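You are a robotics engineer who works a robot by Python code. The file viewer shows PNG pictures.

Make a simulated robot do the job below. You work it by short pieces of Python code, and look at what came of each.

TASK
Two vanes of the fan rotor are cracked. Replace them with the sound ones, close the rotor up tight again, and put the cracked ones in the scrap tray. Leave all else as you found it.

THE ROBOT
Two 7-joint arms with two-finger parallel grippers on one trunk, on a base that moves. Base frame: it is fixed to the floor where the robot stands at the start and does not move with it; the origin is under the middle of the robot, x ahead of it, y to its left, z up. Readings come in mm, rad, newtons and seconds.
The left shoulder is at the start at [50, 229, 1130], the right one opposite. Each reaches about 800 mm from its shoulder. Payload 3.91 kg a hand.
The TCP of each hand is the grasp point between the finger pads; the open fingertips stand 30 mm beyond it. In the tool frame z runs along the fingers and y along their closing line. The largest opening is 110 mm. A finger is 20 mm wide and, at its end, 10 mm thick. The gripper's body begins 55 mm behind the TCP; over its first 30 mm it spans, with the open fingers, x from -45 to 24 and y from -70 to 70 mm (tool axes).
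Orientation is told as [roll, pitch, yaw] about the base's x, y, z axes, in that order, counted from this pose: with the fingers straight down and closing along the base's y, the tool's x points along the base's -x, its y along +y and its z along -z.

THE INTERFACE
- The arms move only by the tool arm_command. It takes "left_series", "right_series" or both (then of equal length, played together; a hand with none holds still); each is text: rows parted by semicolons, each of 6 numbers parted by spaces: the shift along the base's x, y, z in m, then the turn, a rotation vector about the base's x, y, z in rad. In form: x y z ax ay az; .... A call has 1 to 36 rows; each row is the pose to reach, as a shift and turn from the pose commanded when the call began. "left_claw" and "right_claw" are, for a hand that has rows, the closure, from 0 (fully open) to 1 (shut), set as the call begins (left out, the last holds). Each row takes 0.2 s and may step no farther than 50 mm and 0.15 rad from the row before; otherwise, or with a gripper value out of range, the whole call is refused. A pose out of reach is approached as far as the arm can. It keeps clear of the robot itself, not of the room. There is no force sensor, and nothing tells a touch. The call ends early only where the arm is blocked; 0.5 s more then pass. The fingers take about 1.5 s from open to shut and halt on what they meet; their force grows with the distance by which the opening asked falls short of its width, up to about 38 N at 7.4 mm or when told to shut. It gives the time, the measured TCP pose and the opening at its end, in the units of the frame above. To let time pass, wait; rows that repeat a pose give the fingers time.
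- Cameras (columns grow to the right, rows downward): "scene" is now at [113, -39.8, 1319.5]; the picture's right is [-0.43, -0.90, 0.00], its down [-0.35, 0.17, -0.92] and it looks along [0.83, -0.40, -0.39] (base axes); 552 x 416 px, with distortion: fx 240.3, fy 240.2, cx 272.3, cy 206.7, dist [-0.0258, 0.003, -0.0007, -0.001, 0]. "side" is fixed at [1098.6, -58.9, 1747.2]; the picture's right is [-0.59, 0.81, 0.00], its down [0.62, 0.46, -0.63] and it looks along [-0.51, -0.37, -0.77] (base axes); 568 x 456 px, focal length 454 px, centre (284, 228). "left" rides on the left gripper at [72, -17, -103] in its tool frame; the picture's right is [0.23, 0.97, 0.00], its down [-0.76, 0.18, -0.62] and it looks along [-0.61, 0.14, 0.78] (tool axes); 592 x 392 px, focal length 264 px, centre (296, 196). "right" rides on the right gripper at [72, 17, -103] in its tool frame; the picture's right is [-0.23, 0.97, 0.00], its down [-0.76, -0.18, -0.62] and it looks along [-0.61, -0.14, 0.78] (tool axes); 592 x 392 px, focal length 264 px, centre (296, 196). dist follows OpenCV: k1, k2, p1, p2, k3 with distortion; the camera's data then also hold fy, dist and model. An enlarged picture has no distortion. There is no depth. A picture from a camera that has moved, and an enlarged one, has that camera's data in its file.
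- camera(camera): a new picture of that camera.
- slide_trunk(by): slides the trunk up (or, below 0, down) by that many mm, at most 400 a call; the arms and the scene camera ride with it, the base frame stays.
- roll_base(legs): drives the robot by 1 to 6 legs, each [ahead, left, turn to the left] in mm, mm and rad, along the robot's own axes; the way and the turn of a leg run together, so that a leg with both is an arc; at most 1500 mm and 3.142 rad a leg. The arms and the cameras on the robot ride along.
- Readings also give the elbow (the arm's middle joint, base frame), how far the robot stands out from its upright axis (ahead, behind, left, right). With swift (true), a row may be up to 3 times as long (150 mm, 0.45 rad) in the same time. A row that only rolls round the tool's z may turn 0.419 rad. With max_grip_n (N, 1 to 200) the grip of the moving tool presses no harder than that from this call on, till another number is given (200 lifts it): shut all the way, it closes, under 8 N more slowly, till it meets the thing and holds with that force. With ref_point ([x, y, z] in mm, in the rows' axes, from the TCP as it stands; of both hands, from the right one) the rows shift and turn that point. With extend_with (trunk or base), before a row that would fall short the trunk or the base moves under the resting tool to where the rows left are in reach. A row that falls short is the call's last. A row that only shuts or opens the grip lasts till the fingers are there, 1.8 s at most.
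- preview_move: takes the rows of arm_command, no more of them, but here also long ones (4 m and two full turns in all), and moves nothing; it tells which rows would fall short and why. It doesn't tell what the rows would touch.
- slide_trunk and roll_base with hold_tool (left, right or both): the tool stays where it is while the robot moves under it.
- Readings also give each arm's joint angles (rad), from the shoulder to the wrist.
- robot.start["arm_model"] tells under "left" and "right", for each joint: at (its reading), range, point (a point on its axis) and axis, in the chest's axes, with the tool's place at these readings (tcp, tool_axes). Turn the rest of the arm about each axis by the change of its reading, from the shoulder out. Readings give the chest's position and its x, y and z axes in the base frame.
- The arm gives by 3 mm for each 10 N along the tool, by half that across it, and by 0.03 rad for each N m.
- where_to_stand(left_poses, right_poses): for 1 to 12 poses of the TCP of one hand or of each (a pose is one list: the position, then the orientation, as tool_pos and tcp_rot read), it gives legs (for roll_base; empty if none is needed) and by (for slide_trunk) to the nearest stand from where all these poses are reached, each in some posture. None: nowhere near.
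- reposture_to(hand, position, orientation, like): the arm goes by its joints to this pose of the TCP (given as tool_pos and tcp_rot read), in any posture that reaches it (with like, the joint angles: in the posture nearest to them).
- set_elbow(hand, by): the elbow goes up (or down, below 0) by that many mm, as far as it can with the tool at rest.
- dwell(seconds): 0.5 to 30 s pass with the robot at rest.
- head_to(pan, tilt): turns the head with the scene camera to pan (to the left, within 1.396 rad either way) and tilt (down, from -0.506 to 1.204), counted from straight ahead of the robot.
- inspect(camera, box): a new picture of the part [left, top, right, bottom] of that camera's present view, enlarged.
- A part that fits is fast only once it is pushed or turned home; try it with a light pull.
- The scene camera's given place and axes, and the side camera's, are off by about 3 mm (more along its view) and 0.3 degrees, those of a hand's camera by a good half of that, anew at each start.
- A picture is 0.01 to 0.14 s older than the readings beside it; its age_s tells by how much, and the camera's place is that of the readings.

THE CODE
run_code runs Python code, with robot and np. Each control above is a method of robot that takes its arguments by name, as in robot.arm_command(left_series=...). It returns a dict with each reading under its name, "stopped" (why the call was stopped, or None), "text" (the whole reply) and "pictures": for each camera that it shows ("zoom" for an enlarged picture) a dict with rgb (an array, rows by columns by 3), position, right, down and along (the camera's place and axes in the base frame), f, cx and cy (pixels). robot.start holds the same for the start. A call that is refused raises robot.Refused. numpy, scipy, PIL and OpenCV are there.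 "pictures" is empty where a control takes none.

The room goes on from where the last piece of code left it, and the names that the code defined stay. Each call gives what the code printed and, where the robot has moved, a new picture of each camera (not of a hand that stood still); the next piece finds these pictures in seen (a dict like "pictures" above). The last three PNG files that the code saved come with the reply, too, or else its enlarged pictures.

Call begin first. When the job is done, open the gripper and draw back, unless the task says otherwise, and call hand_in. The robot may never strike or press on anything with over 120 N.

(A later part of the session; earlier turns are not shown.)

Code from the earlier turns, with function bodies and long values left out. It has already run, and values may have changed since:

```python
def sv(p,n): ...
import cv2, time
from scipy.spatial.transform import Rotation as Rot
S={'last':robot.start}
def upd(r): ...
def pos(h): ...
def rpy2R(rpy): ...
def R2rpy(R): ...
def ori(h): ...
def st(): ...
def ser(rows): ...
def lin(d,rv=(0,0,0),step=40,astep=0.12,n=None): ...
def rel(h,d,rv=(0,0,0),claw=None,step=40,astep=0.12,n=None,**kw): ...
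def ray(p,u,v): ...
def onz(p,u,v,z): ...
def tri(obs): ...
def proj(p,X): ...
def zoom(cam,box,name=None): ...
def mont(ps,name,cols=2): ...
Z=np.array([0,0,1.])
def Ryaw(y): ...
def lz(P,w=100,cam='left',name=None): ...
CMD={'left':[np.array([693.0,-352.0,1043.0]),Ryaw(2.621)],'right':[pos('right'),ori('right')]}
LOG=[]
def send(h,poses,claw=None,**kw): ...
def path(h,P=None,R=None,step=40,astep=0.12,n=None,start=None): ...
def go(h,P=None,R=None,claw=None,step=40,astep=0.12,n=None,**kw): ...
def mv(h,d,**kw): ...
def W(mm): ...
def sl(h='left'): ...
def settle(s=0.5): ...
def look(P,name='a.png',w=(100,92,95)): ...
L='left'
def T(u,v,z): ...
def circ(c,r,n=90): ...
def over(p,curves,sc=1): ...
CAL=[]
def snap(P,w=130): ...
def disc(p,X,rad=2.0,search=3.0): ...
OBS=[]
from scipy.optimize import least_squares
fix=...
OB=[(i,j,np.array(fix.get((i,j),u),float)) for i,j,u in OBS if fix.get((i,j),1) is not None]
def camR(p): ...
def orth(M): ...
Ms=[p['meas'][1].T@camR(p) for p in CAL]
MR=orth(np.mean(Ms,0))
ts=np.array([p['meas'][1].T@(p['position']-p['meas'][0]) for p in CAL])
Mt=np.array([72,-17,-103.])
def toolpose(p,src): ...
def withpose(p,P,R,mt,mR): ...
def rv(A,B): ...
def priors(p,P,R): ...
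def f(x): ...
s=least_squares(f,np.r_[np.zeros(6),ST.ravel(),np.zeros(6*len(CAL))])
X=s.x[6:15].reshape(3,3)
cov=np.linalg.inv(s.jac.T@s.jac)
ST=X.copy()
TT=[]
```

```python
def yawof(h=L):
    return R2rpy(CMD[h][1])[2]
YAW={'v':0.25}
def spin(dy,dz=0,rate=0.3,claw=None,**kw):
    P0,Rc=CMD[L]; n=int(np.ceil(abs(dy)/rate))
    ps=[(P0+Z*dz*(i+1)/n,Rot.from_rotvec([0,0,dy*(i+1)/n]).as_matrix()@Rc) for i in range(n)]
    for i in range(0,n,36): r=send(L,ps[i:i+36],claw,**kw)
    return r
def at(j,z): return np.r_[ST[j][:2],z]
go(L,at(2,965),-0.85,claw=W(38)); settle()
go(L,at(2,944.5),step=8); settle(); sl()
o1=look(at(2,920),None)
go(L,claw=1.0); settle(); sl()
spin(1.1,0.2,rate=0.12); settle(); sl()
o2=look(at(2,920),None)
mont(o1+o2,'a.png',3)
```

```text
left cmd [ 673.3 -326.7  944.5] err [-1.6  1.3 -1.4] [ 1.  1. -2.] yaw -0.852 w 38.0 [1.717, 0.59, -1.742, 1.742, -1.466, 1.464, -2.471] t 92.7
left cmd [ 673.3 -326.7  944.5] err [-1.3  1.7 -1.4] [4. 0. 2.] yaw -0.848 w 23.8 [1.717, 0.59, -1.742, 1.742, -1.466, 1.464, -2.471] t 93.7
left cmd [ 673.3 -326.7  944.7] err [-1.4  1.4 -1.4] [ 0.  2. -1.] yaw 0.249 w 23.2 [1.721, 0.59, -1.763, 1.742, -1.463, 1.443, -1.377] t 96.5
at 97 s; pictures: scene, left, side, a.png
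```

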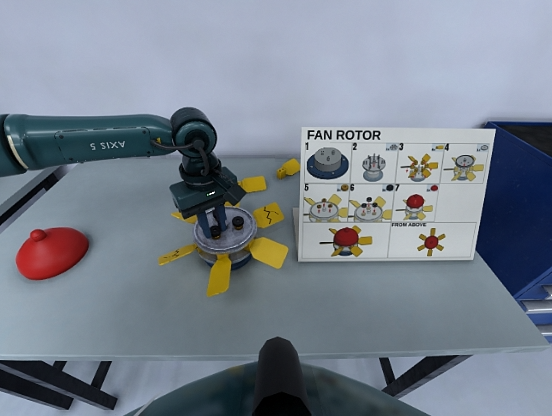

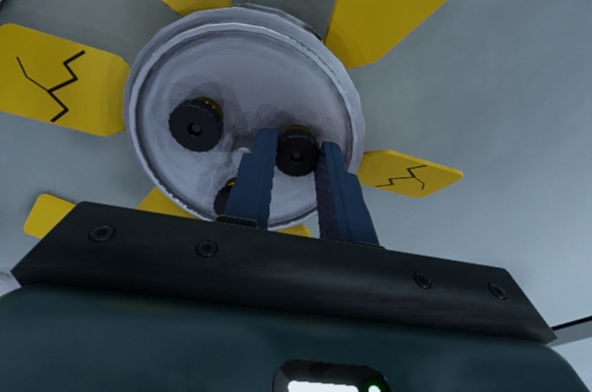

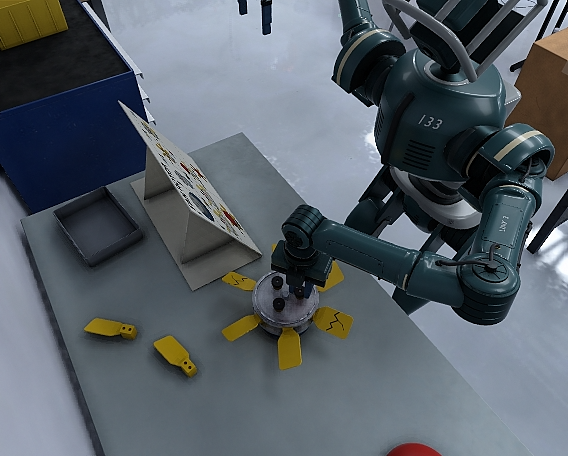

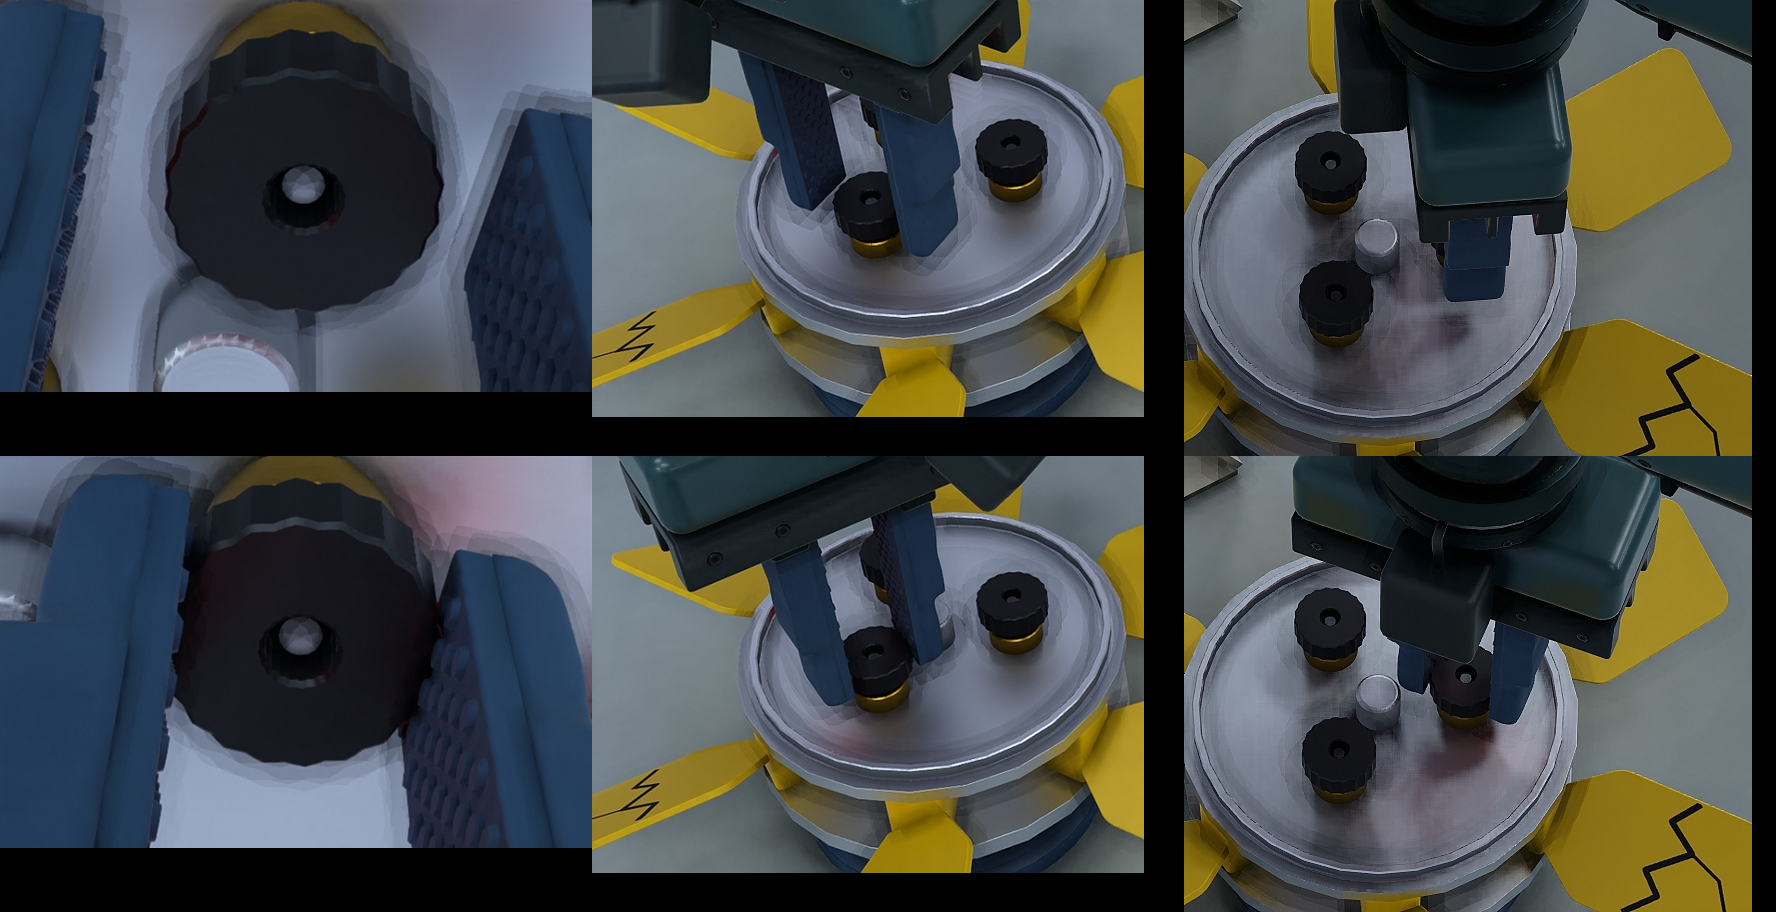

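```python
spin(3.14,0.6,rate=0.25); settle(); sl()
o3=look(at(2,920),None)
spin(0.95,0.2,rate=0.25); settle(); sl()
go(L,claw=W(36)); settle()
spin(-4.09,0,rate=0.4); settle(); sl()
o4=look(at(2,920),None)
mont(o3+o4,'a.png',3)
```

```text
left cmd [ 673.3 -326.7  945.3] err [-0.2 -0.2 -2.1] [ 3. -0.  3.] yaw -2.89 w 23.2 [1.838, 0.565, -1.901, 1.74, -1.377, 1.356, 1.751] t 100.1
left cmd [ 673.3 -326.7  945.5] err [-0.2 -0.2 -2.1] [ 2.  2. -2.] yaw -1.945 w 23.2 [1.88, 0.55, -1.96, 1.738, -1.339, 1.314, 2.686] t 102.1
left cmd [ 673.3 -326.7  945.5] err [-0.5  0.6 -0. ] [-4.  1. -6.] yaw 0.244 w 35.9 [1.737, 0.593, -1.761, 1.744, -1.452, 1.449, -1.382] t 107.0
at 107 s; pictures: scene, left, side, a.png
```

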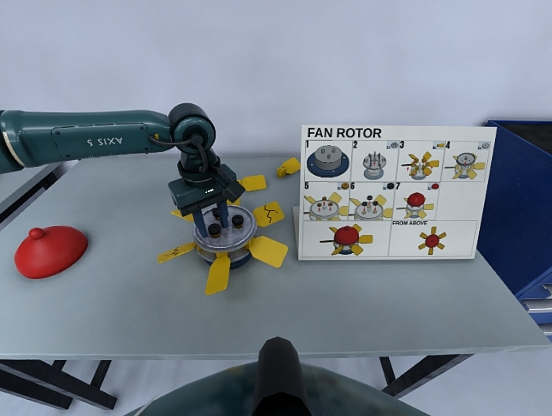

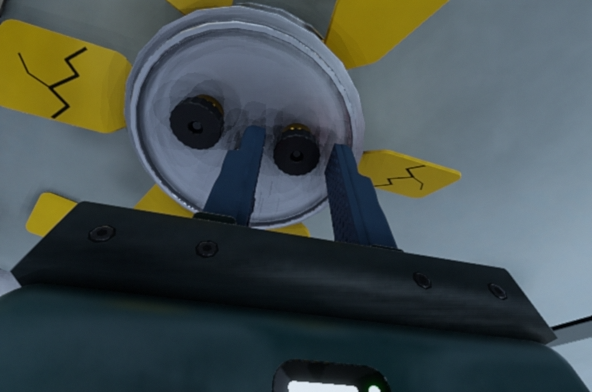

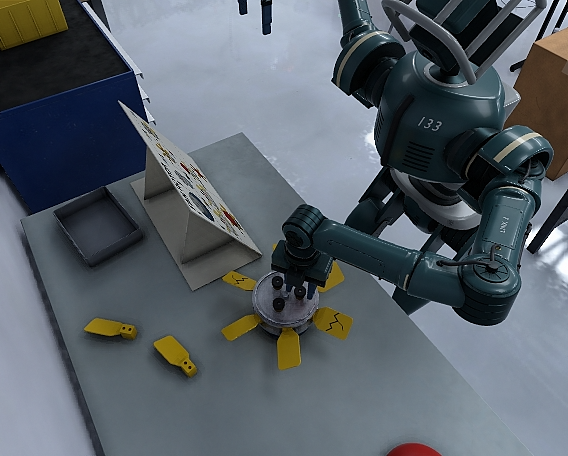

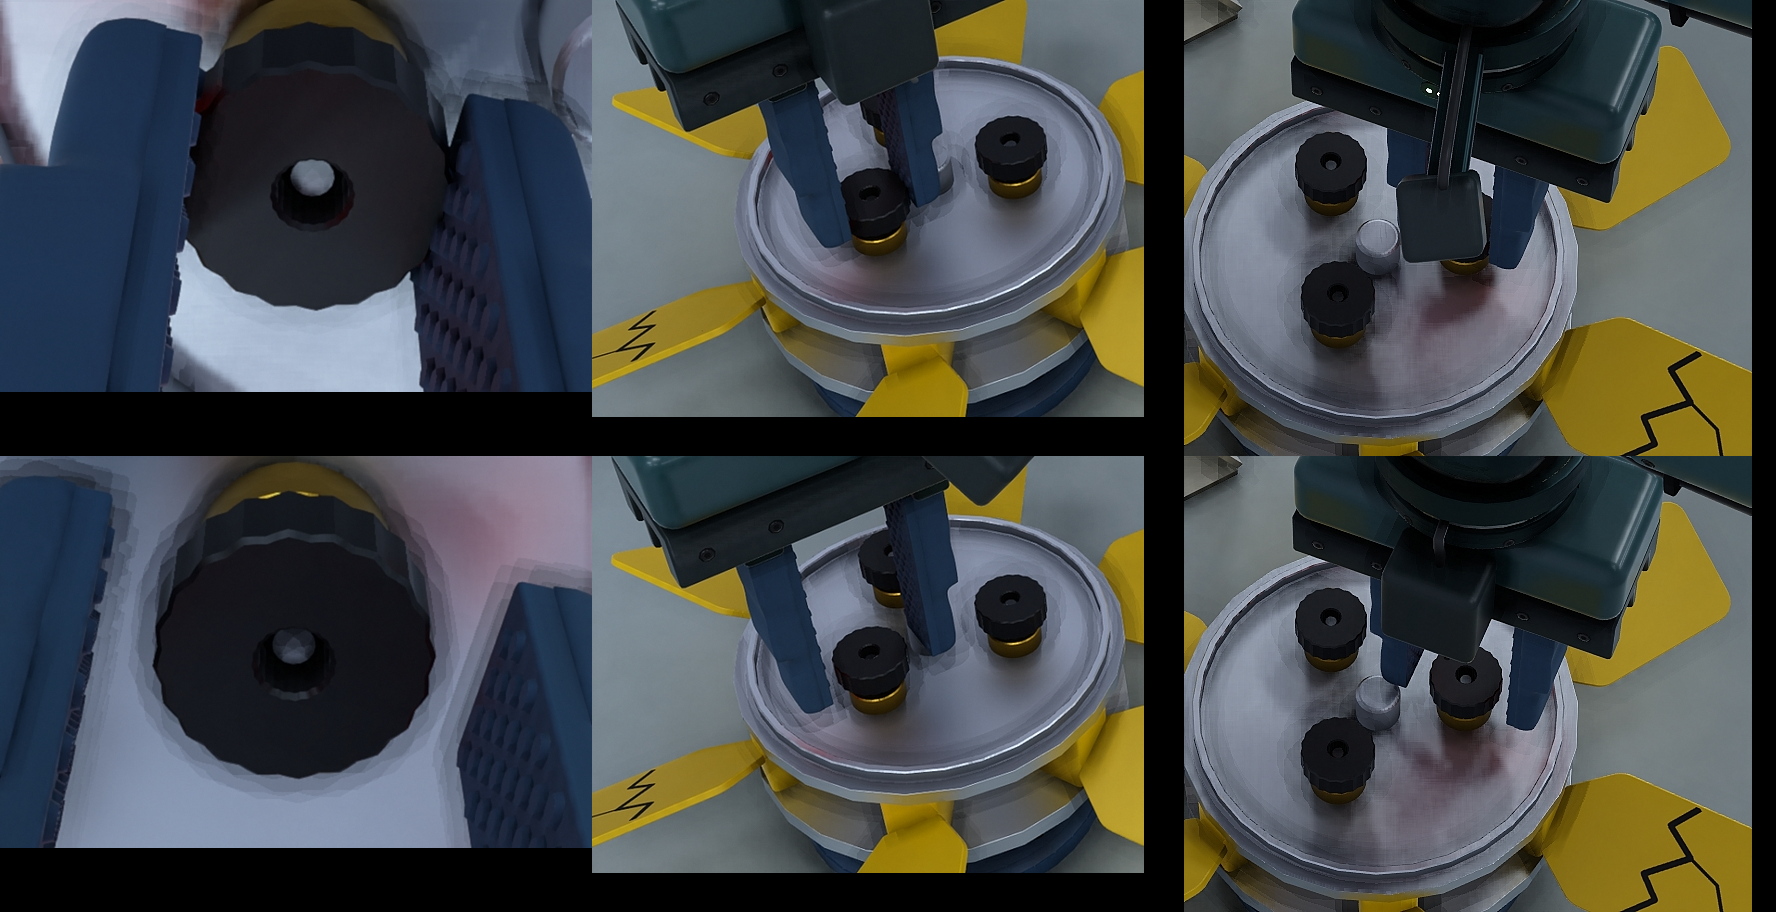

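```python
def crop(p,X,r=60,sc=4,gam=0.6):
    c=proj(p,X); im=p['rgb']
    M=np.array([[sc,0,-sc*(c[0]-.5-r)],[0,sc,-sc*(c[1]-.5-r)]],float)
    o=cv2.warpAffine(im,M,(int(2*r*sc),int(2*r*sc)),flags=cv2.INTER_CUBIC)
    return (255*(o/255.)**gam).astype(np.uint8)
mont([crop(o[1],at(2,915),55) for o in(o1,o2,o3,o4)]+[crop(o[0],at(2,922),110,2) for o in(o1,o2,o3,o4)],'a.png',4)
mv(L,[0,0,0])
```

```text
at 107 s; pictures: scene, side, a.png
```

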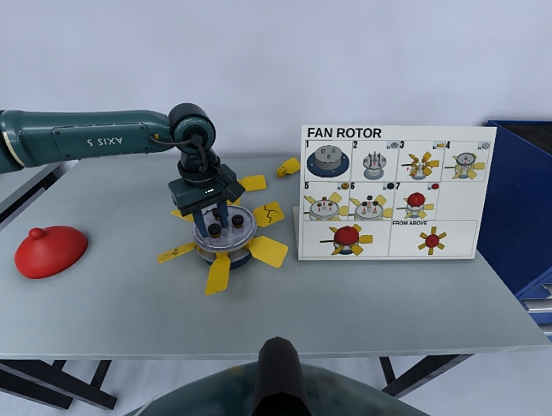

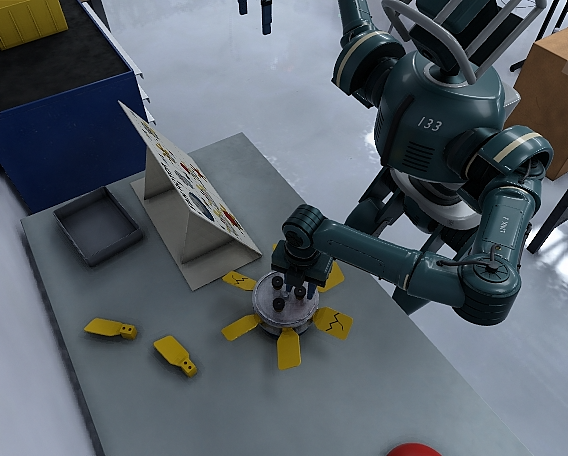

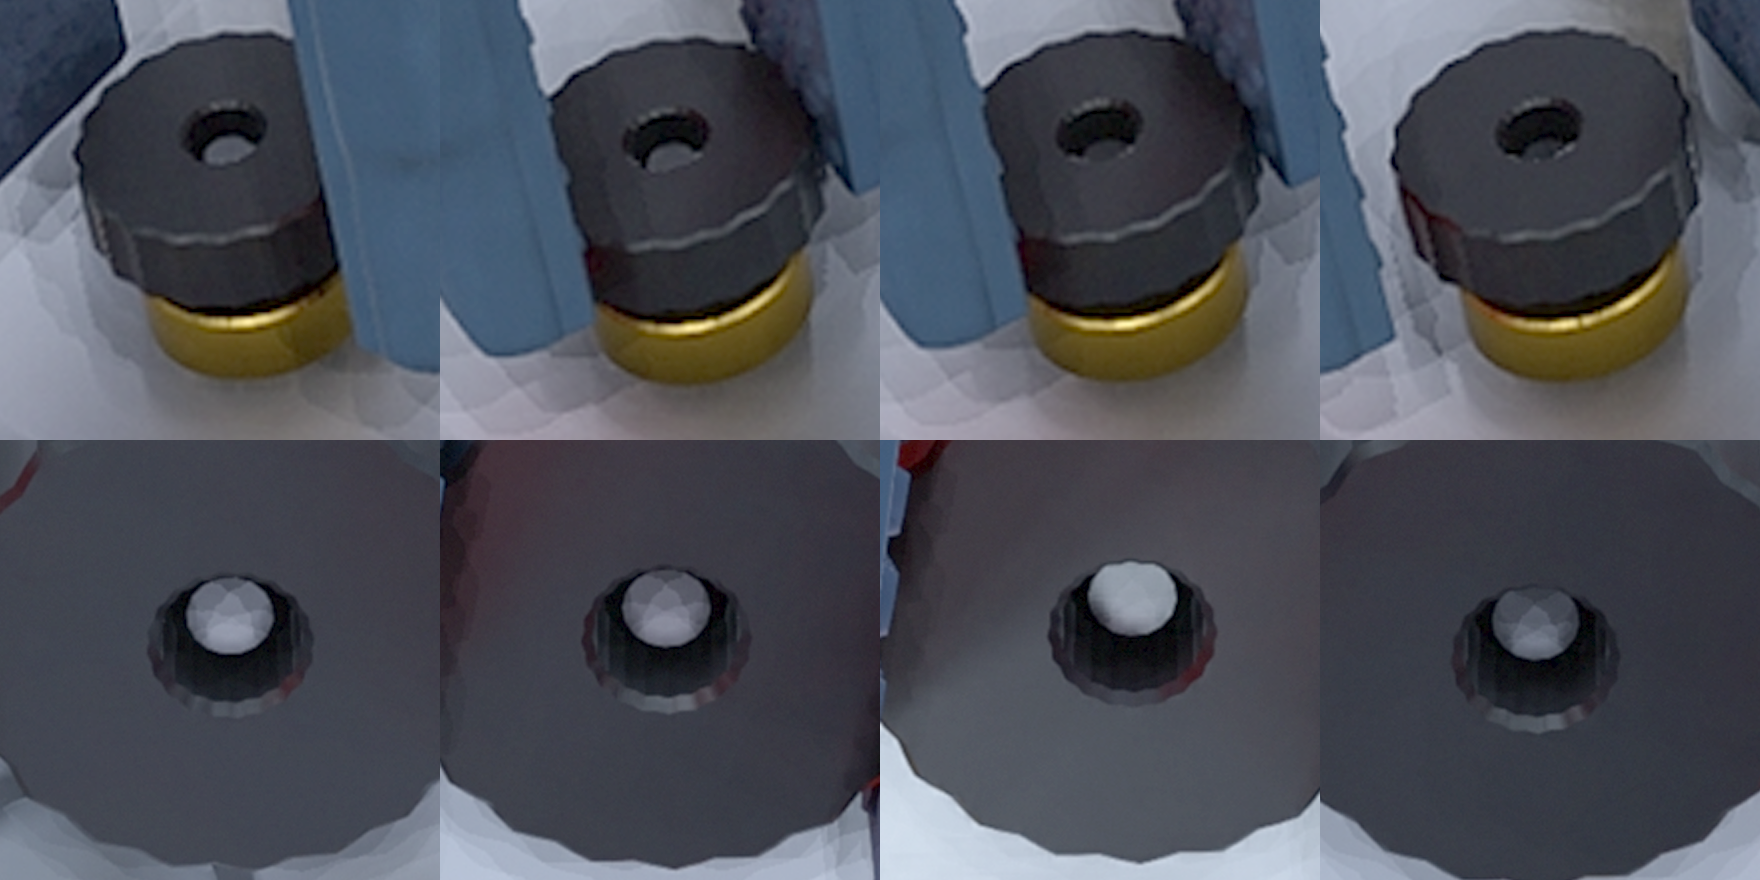

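```python
TURN={0:0.,1:0.,2:5.19/(2*np.pi)}
Y0,Y1=-0.9,4.4
CY={'y':0.25}
def toyaw(y,dz=0,rate=0.4,**kw):
    if abs(y-CY['y'])>1e-6: spin(y-CY['y'],dz,rate,**kw)
    CY['y']=y
def grip(c=1.0,**kw):
    go(L,claw=c,**kw)
def unstroke(j,release=True):
    z=944.5+TURN[j]
    go(L,at(j,z),step=5); toyaw(Y0); grip(); w=S['last']['left_grip_width']
    toyaw(Y1,(Y1-Y0)/2/np.pi,rate=0.3); TURN[j]+=(Y1-Y0)/2/np.pi
    print(j,'turns %.2f'%TURN[j],'w',w,end=' '); sl()
    if release: grip(W(36))
print(yawof())
for k in range(4): unstroke(2)
toyaw(0.25); settle()
o=look(at(2,920))
```

```text
0.2500000000000008
2 turns 1.67 w 24.3 left cmd [ 673.3 -326.7  946.2] err [ 1.2 -0.5 -0.9] [-1.  4.  2.] yaw -1.881 w 24.3 [1.88, 0.55, -1.96, 1.735, -1.335, 1.314, 2.747] t 113.2
2 turns 2.51 w 24.8 left cmd [ 673.3 -326.7  947. ] err [ 0.1  0.  -0.1] [2. 8. 1.] yaw -1.882 w 24.8 [1.883, 0.548, -1.965, 1.735, -1.33, 1.312, 2.745] t 121.8
2 turns 3.36 w 24.4 left cmd [ 673.3 -326.7  947.9] err [ 1.   0.6 -0.3] [8. 6. 6.] yaw -1.877 w 24.3 [1.892, 0.543, -1.969, 1.73, -1.321, 1.318, 2.745] t 130.7
2 turns 4.20 w 23.3 left cmd [ 673.3 -326.7  948.7] err [-1.1  1.3 -0.2] [ 9. -1. -1.] yaw -1.884 w 23.2 [1.897, 0.545, -1.963, 1.738, -1.326, 1.325, 2.752] t 139.9
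at 144 s; pictures: scene, side, a.png
```

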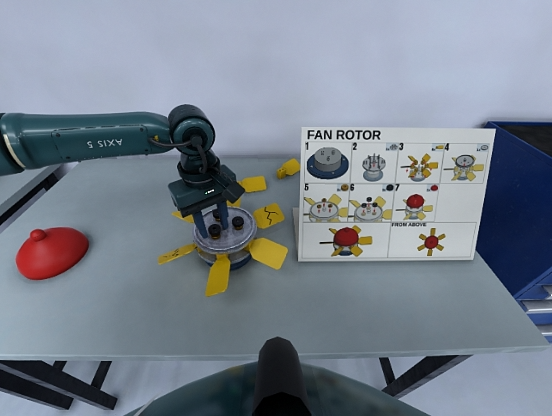

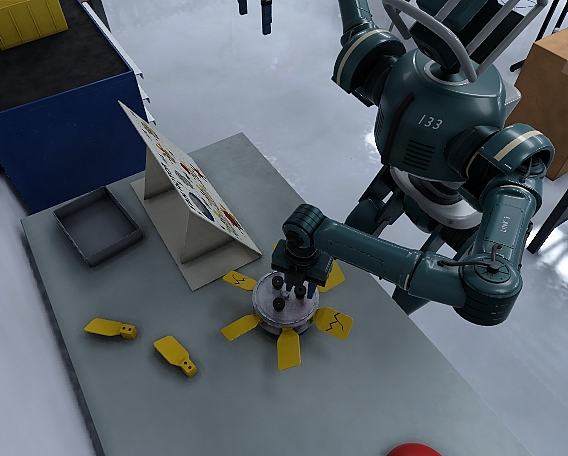

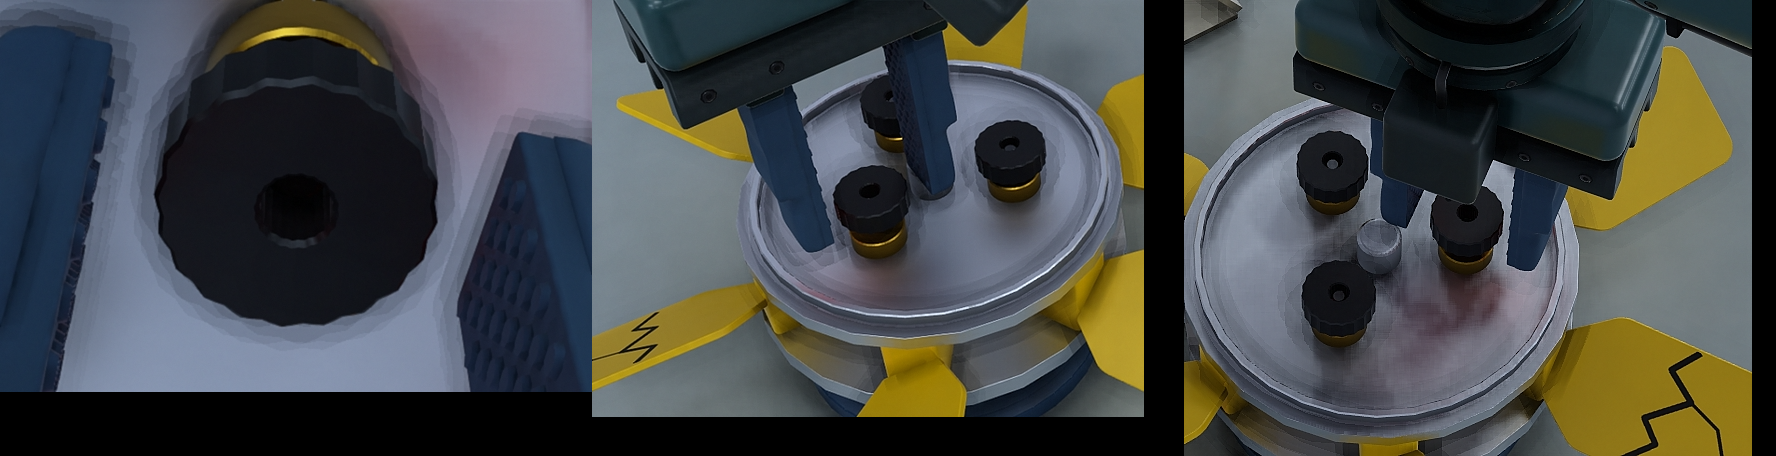

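```python
def flow(a,b,pts,win=31):
    ga=cv2.cvtColor(a['rgb'],cv2.COLOR_RGB2GRAY);gb=cv2.cvtColor(b['rgb'],cv2.COLOR_RGB2GRAY)
    p0=np.array(pts,np.float32).reshape(-1,1,2)
    p1,s_,e=cv2.calcOpticalFlowPyrLK(ga,gb,p0,None,winSize=(win,win),maxLevel=2)
    return (p1-p0).reshape(-1,2)
BOX=[100,0,500,265]
def relrise(a,b,j):
    # rise of the camera against the two other studs (mm), from their distance in the picture
    out=[]
    for k in range(3):
        if k==j: continue
        X=ST[k]+Z*2.5; c=proj(a,X)
        if not(15<c[0]<577 and 15<c[1]<377): continue
        d=flow(a,b,[c],61)[0]; g=proj(a,X-Z)-c
        out.append(round(float(d@g/(g@g)),1))
    return out
def pulltest(j,dz=2.0):
    settle(); a=zoom('left',BOX); mv(L,[0,0,dz],step=1); settle(); b=zoom('left',BOX)
    r=relrise(a,b,j); print('  pull',r,end=' '); sl(); return r,a,b
ims=[]
for k in range(2):
    unstroke(2,False); r,a,b=pulltest(2); ims+=[a,b]
    if np.mean(r)>1.2: break
    mv(L,[0,0,-2]); grip(W(36))
mont(ims,'a.png')
```

```text
2 turns 5.04 w 24.5 left cmd [ 673.3 -326.7  949.5] err [ 0.3  1.2 -0.8] [2. 2. 0.] yaw -1.883 w 24.4 [1.881, 0.555, -1.951, 1.738, -1.335, 1.325, 2.747] t 149.8
  pull [1.8, 0.3] left cmd [ 673.3 -326.7  951.5] err [-0.3  1.8  0.4] [ 2.  3. -3.] yaw -1.886 w 24.4 [1.885, 0.555, -1.95, 1.74, -1.333, 1.33, 2.744] t 151.6
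2 turns 5.89 w 25.0 left cmd [ 673.3 -326.7  950.4] err [-1.7  0.4 -1.7] [6. 4. 0.] yaw -1.883 w 24.7 [1.878, 0.553, -1.944, 1.737, -1.337, 1.333, 2.749] t 161.0
  pull [4.6, 1.3] left cmd [ 673.3 -326.7  952.4] err [-0.4  0.   0.4] [ 5.  4. -4.] yaw -1.887 w 24.7 [1.883, 0.552, -1.939, 1.733, -1.332, 1.34, 2.744] t 162.9
at 163 s; pictures: scene, left, side, a.png
```

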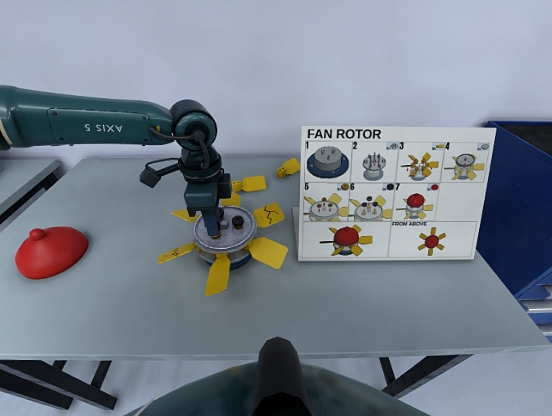

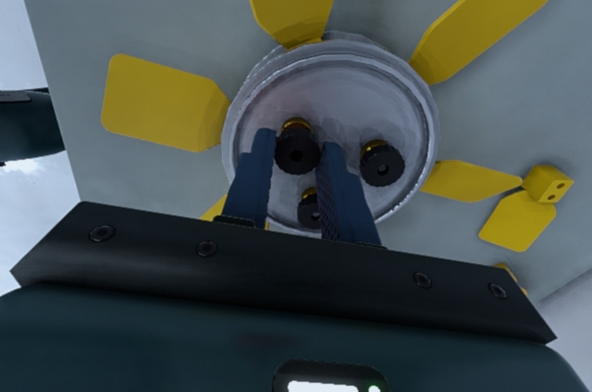

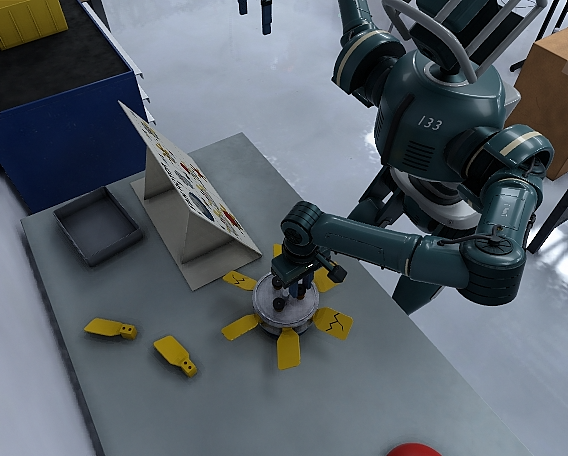

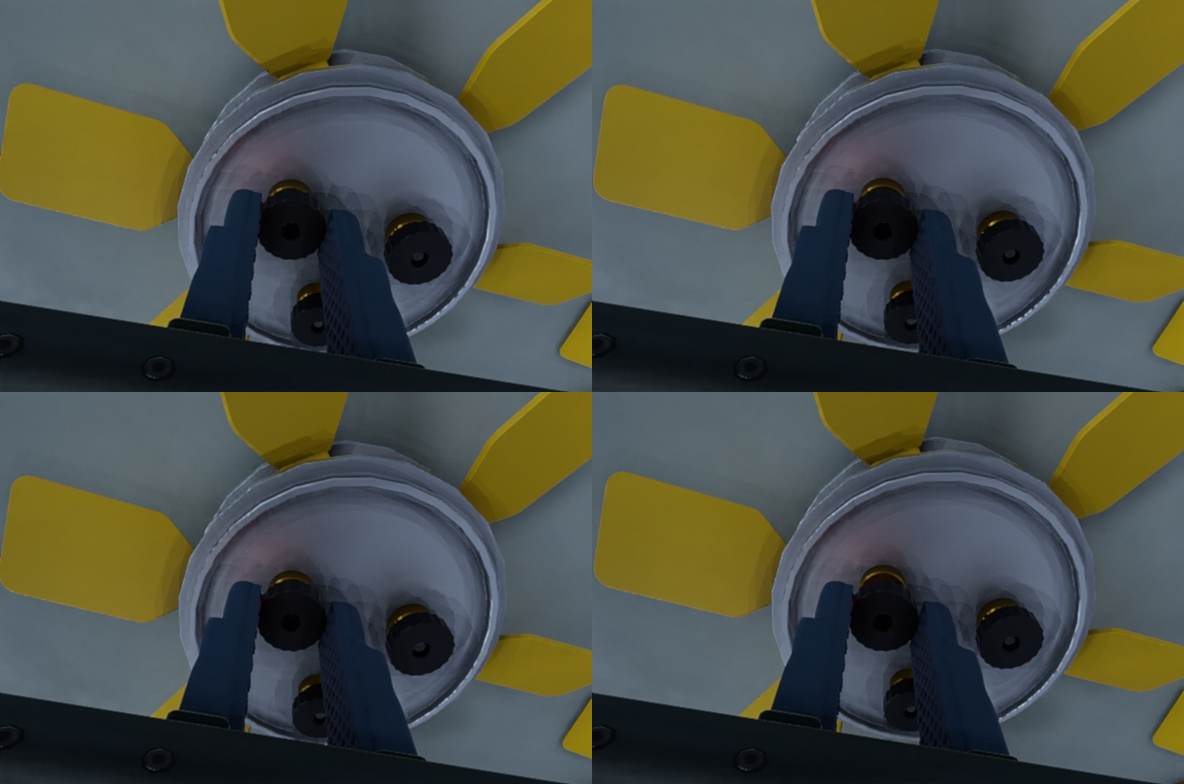

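```python
d_a=lz(T(0,0,900),170,'side')
r,a,b=pulltest(2,3.0)
d_b=lz(T(0,0,900),170,'side')
o=look(at(2,920),None)
print(flow(d_a,d_b,[proj(d_a,ST[0]),proj(d_a,T(-88,120,885))]))
mont(o,'a.png',3)
```

```text
pull [2.2, 1.2] left cmd [ 673.3 -326.7  955.4] err [-0.3  0.1 -1.3] [ 5.  4. -4.] yaw -1.887 w 24.7 [1.887, 0.552, -1.937, 1.733, -1.328, 1.344, 2.742] t 164.7
[[-0.00784302  0.01727295]
 [ 0.00595093  0.00228882]]
at 165 s; pictures: scene, side, a.png
```

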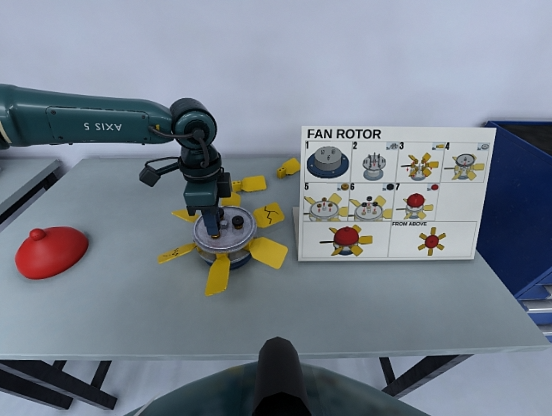

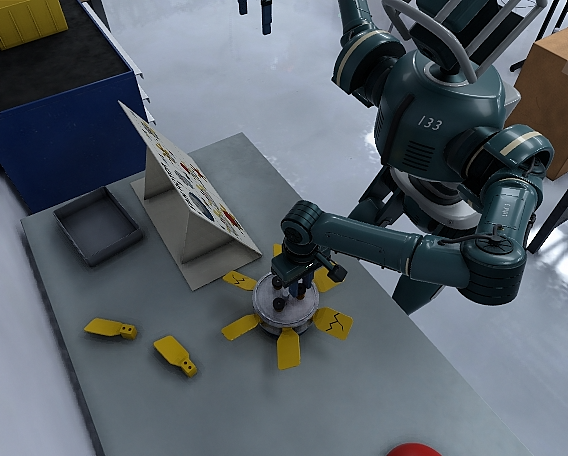

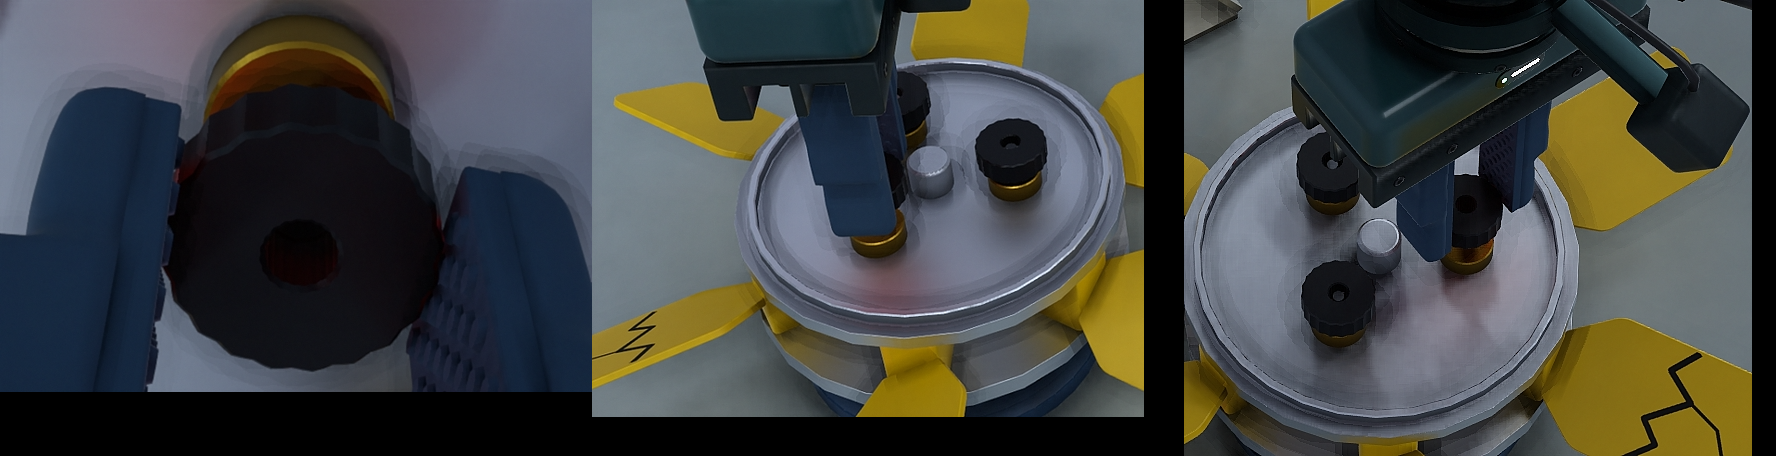

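```python
go(L,at(2,975),step=5); toyaw(0.25); settle(); sl()
o=look(at(2,925),None,w=(150,92,95)); NREF=o
mont(o,'a.png',3)
mont([crop(o[1],at(2,925),75,5),crop(o[2],at(2,925),75,5)],'b.png')
```

```text
left cmd [ 673.3 -326.7  975. ] err [ 0.7 -0.2 -0.4] [-4. -0.  1.] yaw 0.251 w 24.7 [1.742, 0.593, -1.681, 1.733, -1.431, 1.531, -1.377] t 169.1
at 169 s; pictures: scene, left, side, a.png, b.png
```

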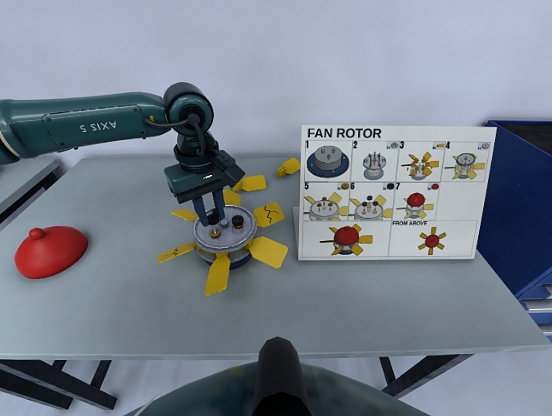

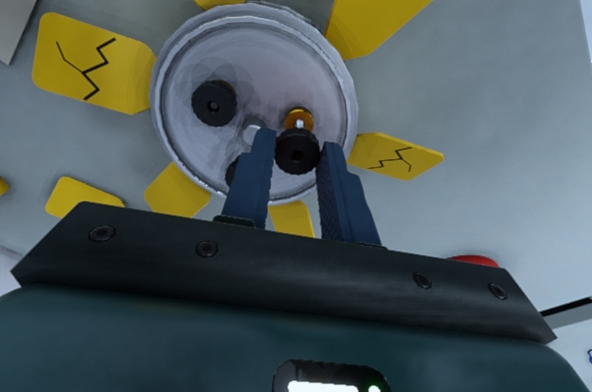

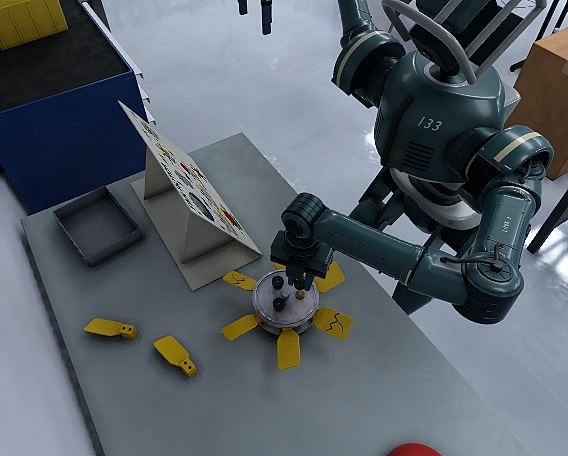

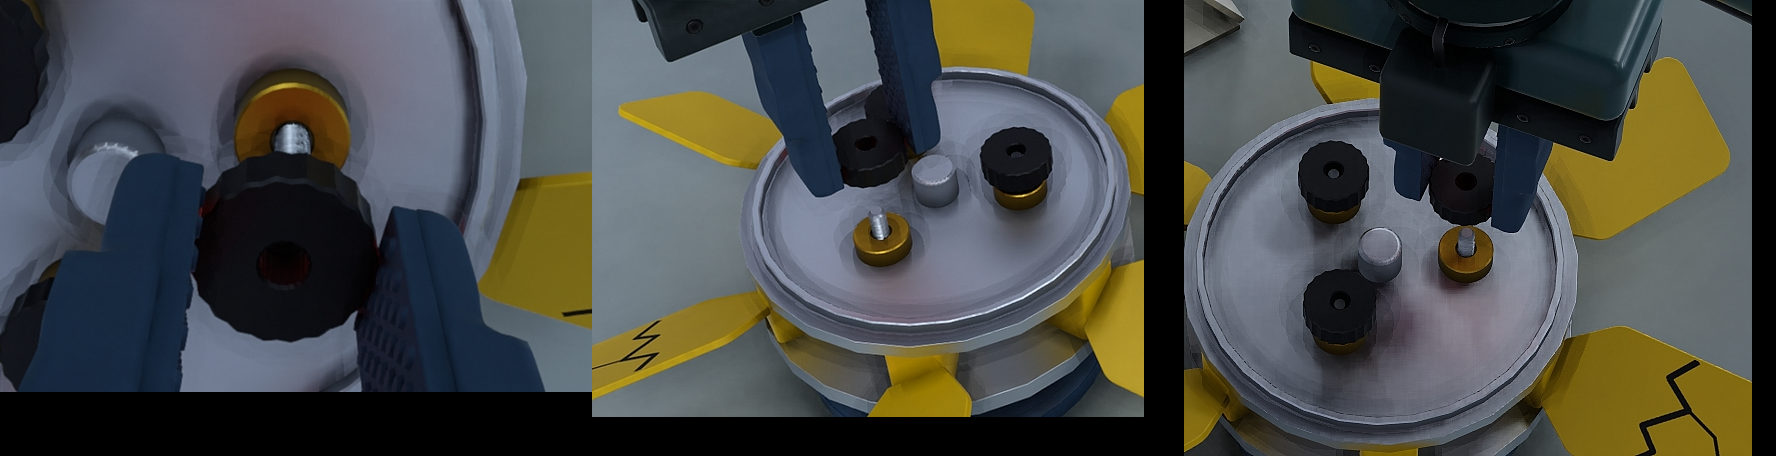

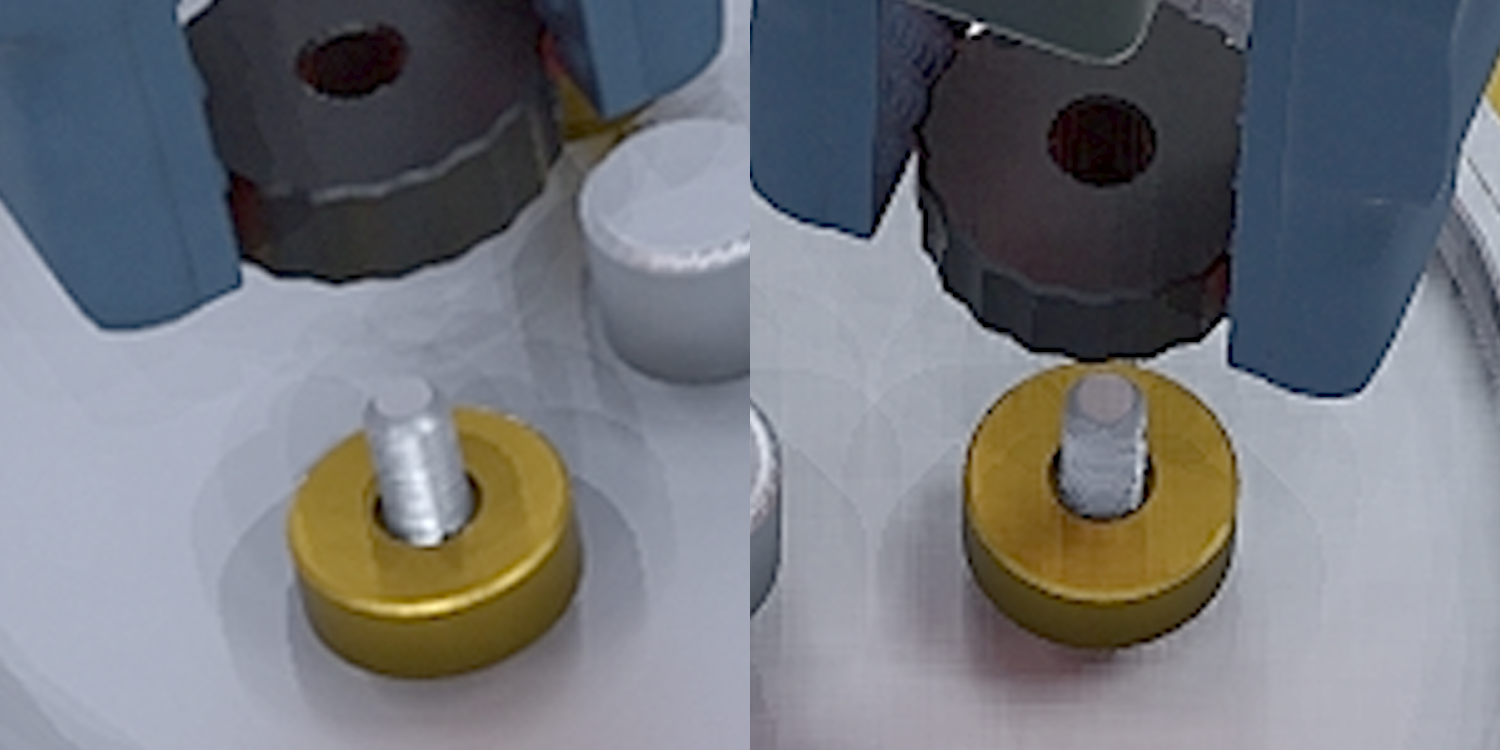

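```python
go(L,at(2,1010),step=20); go(L,T(-60,120,1200),-0.1); CY['y']=-0.1; settle(); sl()
p=lz(pos(L)-Z*28,92,'scene'); mont([crop(p,pos(L)-Z*28,100,4)],'a.png',1); print(p['position'],np.linalg.norm(p['position']-pos(L)),p['f'])
for dz in (-22,-30,-34): print(dz,(proj(p,pos(L)+Z*dz)-proj(p,pos(L)-Z*28)+100)*4)
```

```text
left cmd [ 681.5 -217.2 1200. ] err [-0.4  0.7 -0.1] [-8.  3.  2.] yaw -0.098 w 24.7 [2.271, 0.775, -1.71, 1.587, -1.051, 1.902, -1.99] t 172.0
[ 305.2 -310.8 1291.1] 398.13407289504875 1380.6
-22 [348.65358324 293.36730002]
-30 [416.82881987 434.94893341]
-34 [450.06719335 503.97609696]
at 172 s; pictures: scene, left, side, a.png
```

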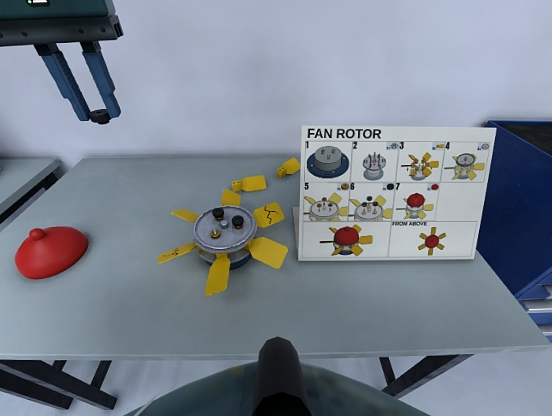

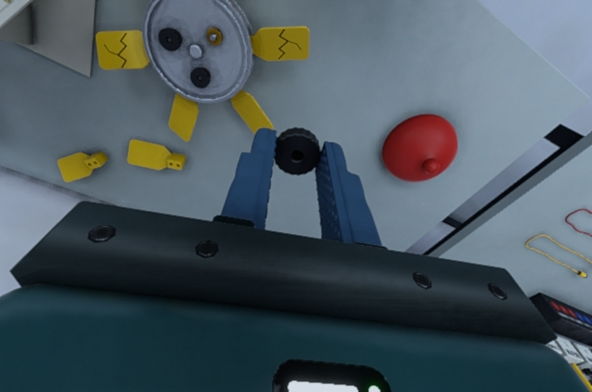

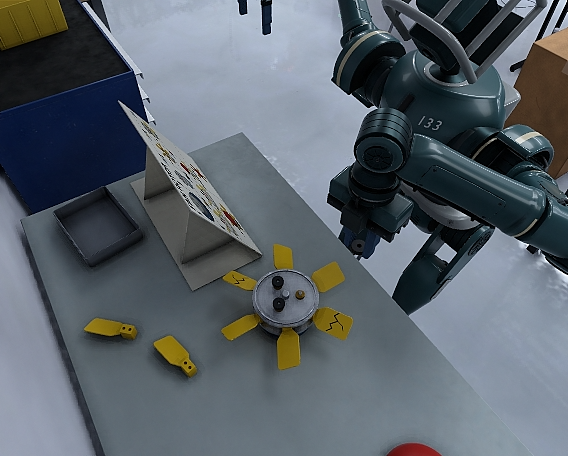

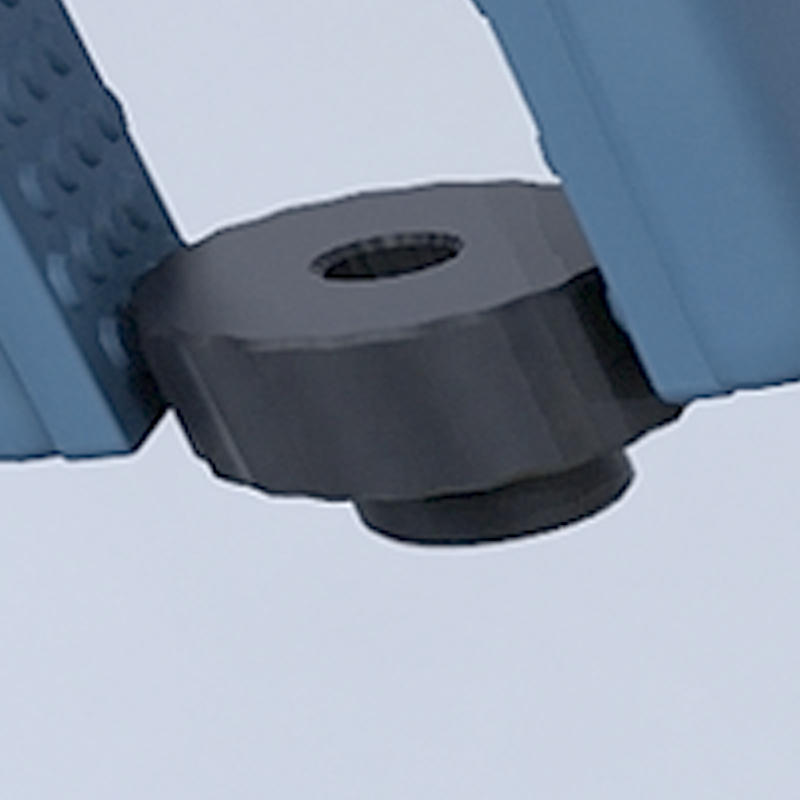

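```python
NP={2:T(-140,200,0),1:T(-140,260,0),0:T(-140,320,0)}
go(L,NP[2]+Z*1000,0.25); CY['y']=0.25
go(L,NP[2]+Z*868,step=25); settle(); sl()
for z in (859,857,856,855,854):
    go(L,NP[2]+Z*z,step=3); p=snap(NP[2]+Z*825); print(z,p['meas'][0].round(1),toolpose(p,'pic')[0].round(1),p['q'])
o=look(NP[2]+Z*830)
```

```text
left cmd [ 636.6 -113.3  868. ] err [ 0.5  2.1 -0.1] [-6. -1. -1.] yaw 0.249 w 24.9 [1.824, 1.286, -2.131, 2.185, -1.698, 1.267, -1.609] t 176.3
859 [ 637.9 -112.5  859.7] [ 636.9 -112.5  860.2] [ 1.792  1.281 -2.119  2.178 -1.714  1.255 -1.604]
857 [ 637.9 -112.1  856.7] [ 637.2 -112.2  856.6] [ 1.787  1.279 -2.121  2.176 -1.719  1.25  -1.602]
856 [ 638.  -112.1  856.6] [ 637.3 -112.2  856.5] [ 1.785  1.279 -2.121  2.176 -1.719  1.248 -1.602]
855 [ 637.9 -112.1  856.5] [ 637.2 -112.2  856.4] [ 1.785  1.279 -2.121  2.176 -1.721  1.248 -1.602]
854 [ 637.8 -111.6  857.2] [ 637.1 -112.3  857.8] [ 1.784  1.276 -2.121  2.176 -1.723  1.25  -1.597]
at 181 s; pictures: scene, left, side, a.png
```

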